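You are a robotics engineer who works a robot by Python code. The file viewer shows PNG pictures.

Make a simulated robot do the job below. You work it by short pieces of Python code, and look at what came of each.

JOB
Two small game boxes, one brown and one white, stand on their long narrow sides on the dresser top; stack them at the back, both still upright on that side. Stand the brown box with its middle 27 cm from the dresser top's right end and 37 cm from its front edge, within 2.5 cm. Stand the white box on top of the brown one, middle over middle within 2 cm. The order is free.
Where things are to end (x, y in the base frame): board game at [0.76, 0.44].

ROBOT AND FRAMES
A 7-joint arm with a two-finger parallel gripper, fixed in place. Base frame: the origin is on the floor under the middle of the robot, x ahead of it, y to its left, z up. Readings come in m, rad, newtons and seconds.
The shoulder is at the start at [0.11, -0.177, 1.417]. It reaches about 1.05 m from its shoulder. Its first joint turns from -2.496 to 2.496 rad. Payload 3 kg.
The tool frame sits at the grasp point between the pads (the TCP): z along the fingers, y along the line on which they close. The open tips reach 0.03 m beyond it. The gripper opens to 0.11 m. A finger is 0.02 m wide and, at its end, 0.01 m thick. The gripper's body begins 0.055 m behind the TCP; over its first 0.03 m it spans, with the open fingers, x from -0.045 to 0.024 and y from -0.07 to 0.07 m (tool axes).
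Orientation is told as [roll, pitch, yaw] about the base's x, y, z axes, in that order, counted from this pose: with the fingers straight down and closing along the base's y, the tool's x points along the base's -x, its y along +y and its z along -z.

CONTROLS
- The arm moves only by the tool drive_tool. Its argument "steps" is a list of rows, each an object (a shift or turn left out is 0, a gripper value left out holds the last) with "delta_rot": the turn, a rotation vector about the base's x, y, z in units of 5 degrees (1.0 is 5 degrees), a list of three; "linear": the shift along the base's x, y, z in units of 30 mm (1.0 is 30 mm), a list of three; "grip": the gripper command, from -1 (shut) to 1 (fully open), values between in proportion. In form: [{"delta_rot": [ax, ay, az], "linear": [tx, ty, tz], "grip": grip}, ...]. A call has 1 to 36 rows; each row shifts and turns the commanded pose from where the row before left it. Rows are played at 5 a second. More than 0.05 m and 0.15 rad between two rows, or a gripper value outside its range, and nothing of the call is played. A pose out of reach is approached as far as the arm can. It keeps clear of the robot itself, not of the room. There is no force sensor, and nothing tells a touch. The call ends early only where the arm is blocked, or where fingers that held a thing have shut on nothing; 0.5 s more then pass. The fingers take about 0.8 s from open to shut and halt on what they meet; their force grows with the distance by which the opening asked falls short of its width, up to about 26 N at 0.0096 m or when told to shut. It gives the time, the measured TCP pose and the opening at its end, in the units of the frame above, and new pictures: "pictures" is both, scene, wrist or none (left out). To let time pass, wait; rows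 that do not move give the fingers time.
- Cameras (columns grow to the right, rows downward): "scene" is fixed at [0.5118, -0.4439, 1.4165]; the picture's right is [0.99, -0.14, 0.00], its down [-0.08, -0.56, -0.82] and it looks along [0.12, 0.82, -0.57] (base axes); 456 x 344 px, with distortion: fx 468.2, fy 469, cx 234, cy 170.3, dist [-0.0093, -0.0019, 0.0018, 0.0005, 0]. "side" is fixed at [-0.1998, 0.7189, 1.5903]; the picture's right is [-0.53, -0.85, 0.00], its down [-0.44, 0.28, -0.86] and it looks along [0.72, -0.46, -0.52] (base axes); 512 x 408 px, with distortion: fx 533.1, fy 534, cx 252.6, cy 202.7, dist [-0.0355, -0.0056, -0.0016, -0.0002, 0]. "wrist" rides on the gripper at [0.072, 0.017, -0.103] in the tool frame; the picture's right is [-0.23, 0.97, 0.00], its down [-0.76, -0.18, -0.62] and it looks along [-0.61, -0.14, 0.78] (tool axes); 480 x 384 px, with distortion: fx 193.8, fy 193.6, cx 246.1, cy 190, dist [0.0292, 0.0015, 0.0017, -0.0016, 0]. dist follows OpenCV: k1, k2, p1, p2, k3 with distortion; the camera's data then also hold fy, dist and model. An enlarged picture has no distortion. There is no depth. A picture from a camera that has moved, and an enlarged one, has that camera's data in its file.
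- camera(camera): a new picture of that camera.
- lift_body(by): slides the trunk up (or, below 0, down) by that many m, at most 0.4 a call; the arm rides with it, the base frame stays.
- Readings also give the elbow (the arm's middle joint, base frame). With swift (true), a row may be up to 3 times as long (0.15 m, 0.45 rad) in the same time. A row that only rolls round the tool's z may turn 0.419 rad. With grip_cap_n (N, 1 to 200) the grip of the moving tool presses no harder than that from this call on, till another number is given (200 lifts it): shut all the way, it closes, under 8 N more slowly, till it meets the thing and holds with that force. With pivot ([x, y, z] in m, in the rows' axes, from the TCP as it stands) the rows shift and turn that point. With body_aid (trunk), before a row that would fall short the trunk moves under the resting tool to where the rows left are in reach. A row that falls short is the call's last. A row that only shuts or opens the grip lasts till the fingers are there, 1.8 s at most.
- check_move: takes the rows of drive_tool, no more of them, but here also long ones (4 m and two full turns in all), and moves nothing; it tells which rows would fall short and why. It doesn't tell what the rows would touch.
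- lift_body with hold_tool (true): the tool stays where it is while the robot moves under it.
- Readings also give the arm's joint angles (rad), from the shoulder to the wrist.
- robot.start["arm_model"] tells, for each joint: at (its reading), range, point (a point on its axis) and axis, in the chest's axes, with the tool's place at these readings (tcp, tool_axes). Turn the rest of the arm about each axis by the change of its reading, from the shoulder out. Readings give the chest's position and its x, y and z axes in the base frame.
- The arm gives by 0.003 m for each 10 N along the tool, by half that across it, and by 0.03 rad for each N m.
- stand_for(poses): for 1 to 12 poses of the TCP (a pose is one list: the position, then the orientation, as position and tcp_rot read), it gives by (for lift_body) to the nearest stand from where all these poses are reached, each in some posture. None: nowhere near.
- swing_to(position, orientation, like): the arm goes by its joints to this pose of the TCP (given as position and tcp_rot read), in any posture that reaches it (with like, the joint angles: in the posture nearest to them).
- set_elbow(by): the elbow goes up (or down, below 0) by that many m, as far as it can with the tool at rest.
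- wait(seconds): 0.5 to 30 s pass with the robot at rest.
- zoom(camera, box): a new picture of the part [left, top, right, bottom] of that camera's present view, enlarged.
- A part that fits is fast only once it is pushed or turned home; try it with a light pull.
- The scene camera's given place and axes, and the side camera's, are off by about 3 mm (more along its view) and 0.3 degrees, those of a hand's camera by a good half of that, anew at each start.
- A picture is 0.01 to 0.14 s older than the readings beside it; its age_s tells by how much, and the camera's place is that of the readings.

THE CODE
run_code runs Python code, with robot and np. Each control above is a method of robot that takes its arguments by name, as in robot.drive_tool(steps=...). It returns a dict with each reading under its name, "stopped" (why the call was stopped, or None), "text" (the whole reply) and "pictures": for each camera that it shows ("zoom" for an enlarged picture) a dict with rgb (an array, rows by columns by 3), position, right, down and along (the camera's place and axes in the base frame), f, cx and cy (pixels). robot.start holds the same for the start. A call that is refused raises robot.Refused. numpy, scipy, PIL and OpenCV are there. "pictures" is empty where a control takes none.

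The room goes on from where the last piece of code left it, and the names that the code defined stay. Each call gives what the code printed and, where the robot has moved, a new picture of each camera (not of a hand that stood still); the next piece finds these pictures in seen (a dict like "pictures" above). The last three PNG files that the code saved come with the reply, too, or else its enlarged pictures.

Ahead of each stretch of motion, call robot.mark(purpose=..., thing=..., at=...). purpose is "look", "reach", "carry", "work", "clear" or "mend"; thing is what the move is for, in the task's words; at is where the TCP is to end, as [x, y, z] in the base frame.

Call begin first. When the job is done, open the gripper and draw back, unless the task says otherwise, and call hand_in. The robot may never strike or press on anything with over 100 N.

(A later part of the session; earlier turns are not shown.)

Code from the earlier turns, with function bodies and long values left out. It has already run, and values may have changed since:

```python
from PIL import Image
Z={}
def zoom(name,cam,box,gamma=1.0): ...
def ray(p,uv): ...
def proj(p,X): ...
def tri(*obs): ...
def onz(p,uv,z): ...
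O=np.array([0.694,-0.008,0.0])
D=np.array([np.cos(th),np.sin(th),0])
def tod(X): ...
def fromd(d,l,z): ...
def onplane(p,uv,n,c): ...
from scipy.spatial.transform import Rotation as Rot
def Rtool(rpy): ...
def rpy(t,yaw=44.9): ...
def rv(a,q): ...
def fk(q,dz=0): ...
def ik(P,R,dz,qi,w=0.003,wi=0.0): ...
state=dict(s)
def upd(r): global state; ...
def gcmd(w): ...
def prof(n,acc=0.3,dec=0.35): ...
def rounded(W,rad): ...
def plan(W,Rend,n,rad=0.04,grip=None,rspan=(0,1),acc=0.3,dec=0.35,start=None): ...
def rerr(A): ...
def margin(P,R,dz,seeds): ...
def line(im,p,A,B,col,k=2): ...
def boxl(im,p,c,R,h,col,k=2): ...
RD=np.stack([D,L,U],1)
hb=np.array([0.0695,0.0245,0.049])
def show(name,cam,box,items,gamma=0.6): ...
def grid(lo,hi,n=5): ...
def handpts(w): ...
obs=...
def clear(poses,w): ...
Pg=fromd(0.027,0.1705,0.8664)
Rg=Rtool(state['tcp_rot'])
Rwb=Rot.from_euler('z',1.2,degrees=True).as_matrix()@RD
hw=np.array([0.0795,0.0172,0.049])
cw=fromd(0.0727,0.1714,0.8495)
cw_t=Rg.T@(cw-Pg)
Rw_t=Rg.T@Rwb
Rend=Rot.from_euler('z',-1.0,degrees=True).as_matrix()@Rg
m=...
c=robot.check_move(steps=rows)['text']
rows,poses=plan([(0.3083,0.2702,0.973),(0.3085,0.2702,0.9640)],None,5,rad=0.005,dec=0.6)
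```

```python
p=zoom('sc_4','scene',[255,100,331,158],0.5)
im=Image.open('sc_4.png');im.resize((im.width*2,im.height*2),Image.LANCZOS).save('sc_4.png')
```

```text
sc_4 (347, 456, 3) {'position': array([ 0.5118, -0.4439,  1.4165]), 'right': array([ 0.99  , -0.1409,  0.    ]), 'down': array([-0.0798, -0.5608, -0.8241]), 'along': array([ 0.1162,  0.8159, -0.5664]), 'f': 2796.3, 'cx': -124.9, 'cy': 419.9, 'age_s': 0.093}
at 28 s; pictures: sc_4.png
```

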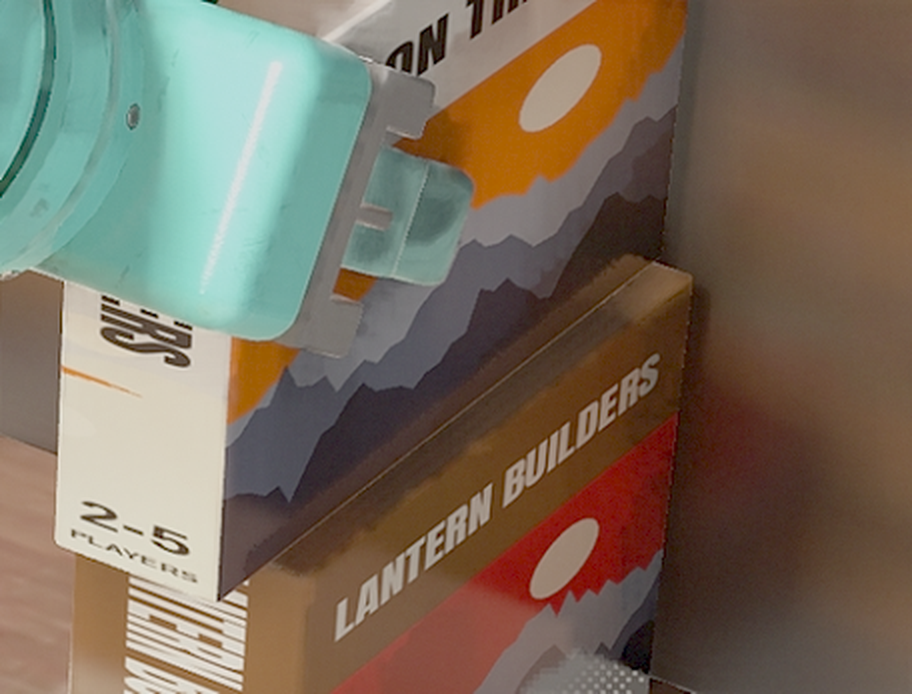

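```python
rows,poses=plan([(0.14,0.27,0.985)],None,9,grip=1)
c=robot.check_move(steps=rows)['text'];print(c,clear(poses,0.11))
if 'every row' in c:
    robot.mark(purpose='clear',thing='white game box',at=[float(x) for x in fromd(0.14,0.27,0.985)])
    r=upd(robot.drive_tool(steps=[{'grip':1}]+rows))
    zoom('sc_5','scene',[235,65,355,190],0.6)
    zoom('si_5','side',[90,185,210,295],0.6)
    zoom('w_5','wrist',[130,0,370,192],0.6)
```

```text
max step 0.0245 max turn 0.0
every row is in reach {}
stopped: None | t 31.3 | d,l,z [0.1405 0.2722 0.9832] | rpy deg [  0.11 -59.99  45.15] | w 0.1097
q [-0.412, 0.368, -0.511, 0.461, -0.731, -0.62, -0.349] elbow [-0.165  0.341  0.922] chest [0.0015, 0.0, 0.9973]
sc_5 (347, 456, 3) {'position': array([ 0.5118, -0.4439,  1.4165]), 'right': array([ 0.99  , -0.1409,  0.    ]), 'down': array([-0.0798, -0.5608, -0.8241]), 'along': array([ 0.1162,  0.8159, -0.5664]), 'f': 1299.0, 'cx': 58.4, 'cy': 292.3, 'age_s': 0.062}
si_5 (410, 512, 3) {'position': array([-0.1998,  0.7189,  1.5903]), 'right': array([-0.5326, -0.8464,  0.    ]), 'down': array([-0.4385,  0.2759, -0.8553]), 'along': array([ 0.7239, -0.4555, -0.5181]), 'f': 1978.2, 'cx': 638.1, 'cy': 65.5, 'age_s': 0.092}
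w_5 (384, 480, 3) {'position': array([0.5004, 0.2068, 0.9714]), 'right': array([-0.6111,  0.7668,  0.1963]), 'down': array([ 0.015 , -0.2367,  0.9715]), 'along': array([0.7914, 0.5966, 0.1331]), 'f': 391.8, 'cx': 231.6, 'cy': 377.8, 'age_s': 0.049}
at 31 s; pictures: scene, wrist, side, sc_5.png, si_5.png, w_5.png
```

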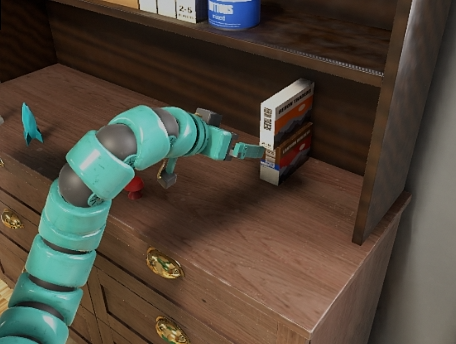

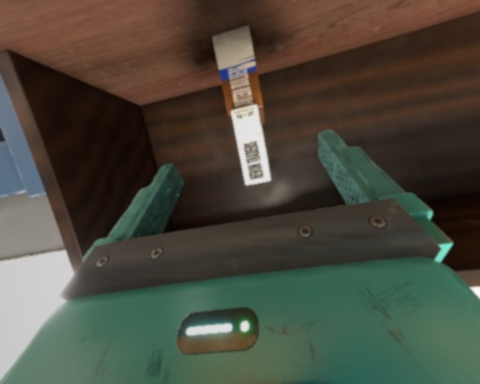

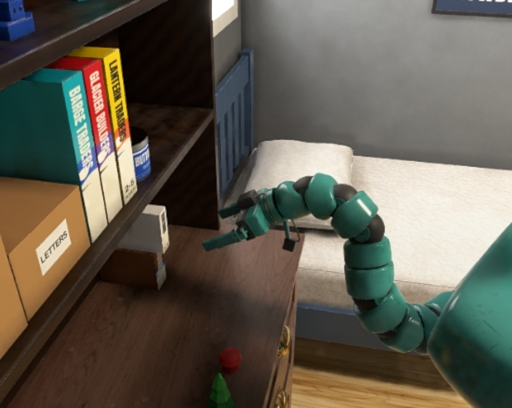

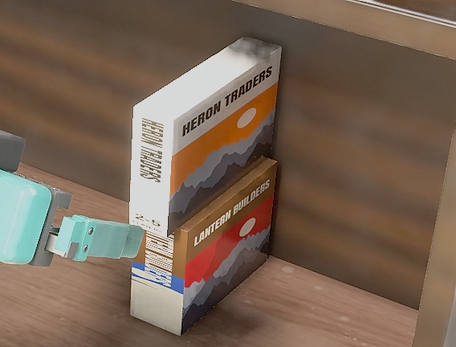

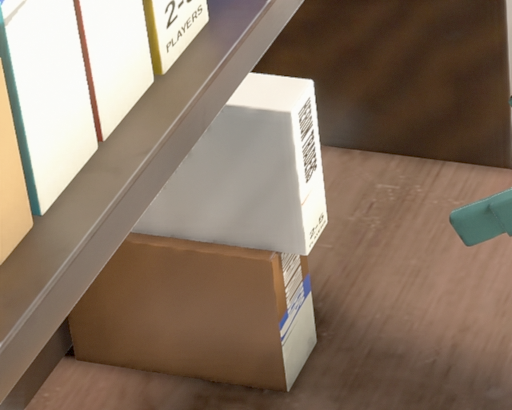

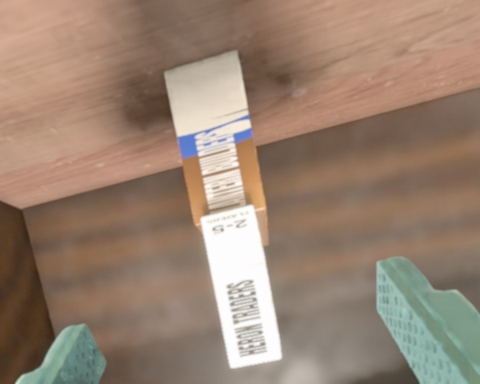

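```python
F={}
for n,o in [('wA',[('sc_5',(132,105)),('si_5',(293,112)),('w_5',(282,358))]),
            ('wB',[('sc_5',(173,120)),('si_5',(314,79)),('w_5',(230,368))]),
            ('ba',[('sc_5',(130,314)),('si_5',(287,392)),('w_5',(237,50))]),
            ('bb',[('sc_5',(181,336)),('si_5',(317,341)),('w_5',(164,71))])]:
    X,e=tri(*[(Z[a],b) for a,b in o]);F[n]=X;print(n,tod(X),round(e,4))
cB=(F['ba']+F['bb'])/2+D*0.0695;cW=(F['wA']+F['wB'])/2+D*0.0795
print('brown',cB[:2],tod(cB)[:2],'white',cW[:2],tod(cW)[:2],'offset',np.linalg.norm((cB-cW)[:2]))
```

```text
wA [0.2726 0.2877 0.9991] 0.0015
wB [0.2731 0.2525 0.9989] 0.0026
ba [0.2927 0.2951 0.8005] 0.0022
bb [0.2924 0.2457 0.8004] 0.0023
brown [0.7595 0.4391] [0.362  0.2704] white [0.7529 0.4321] [0.3523 0.2701] offset 0.009680089324173281
at 31 s; pictures: none, as the robot has not moved
```

Request:
hand_in()

```text
Handed in.
```

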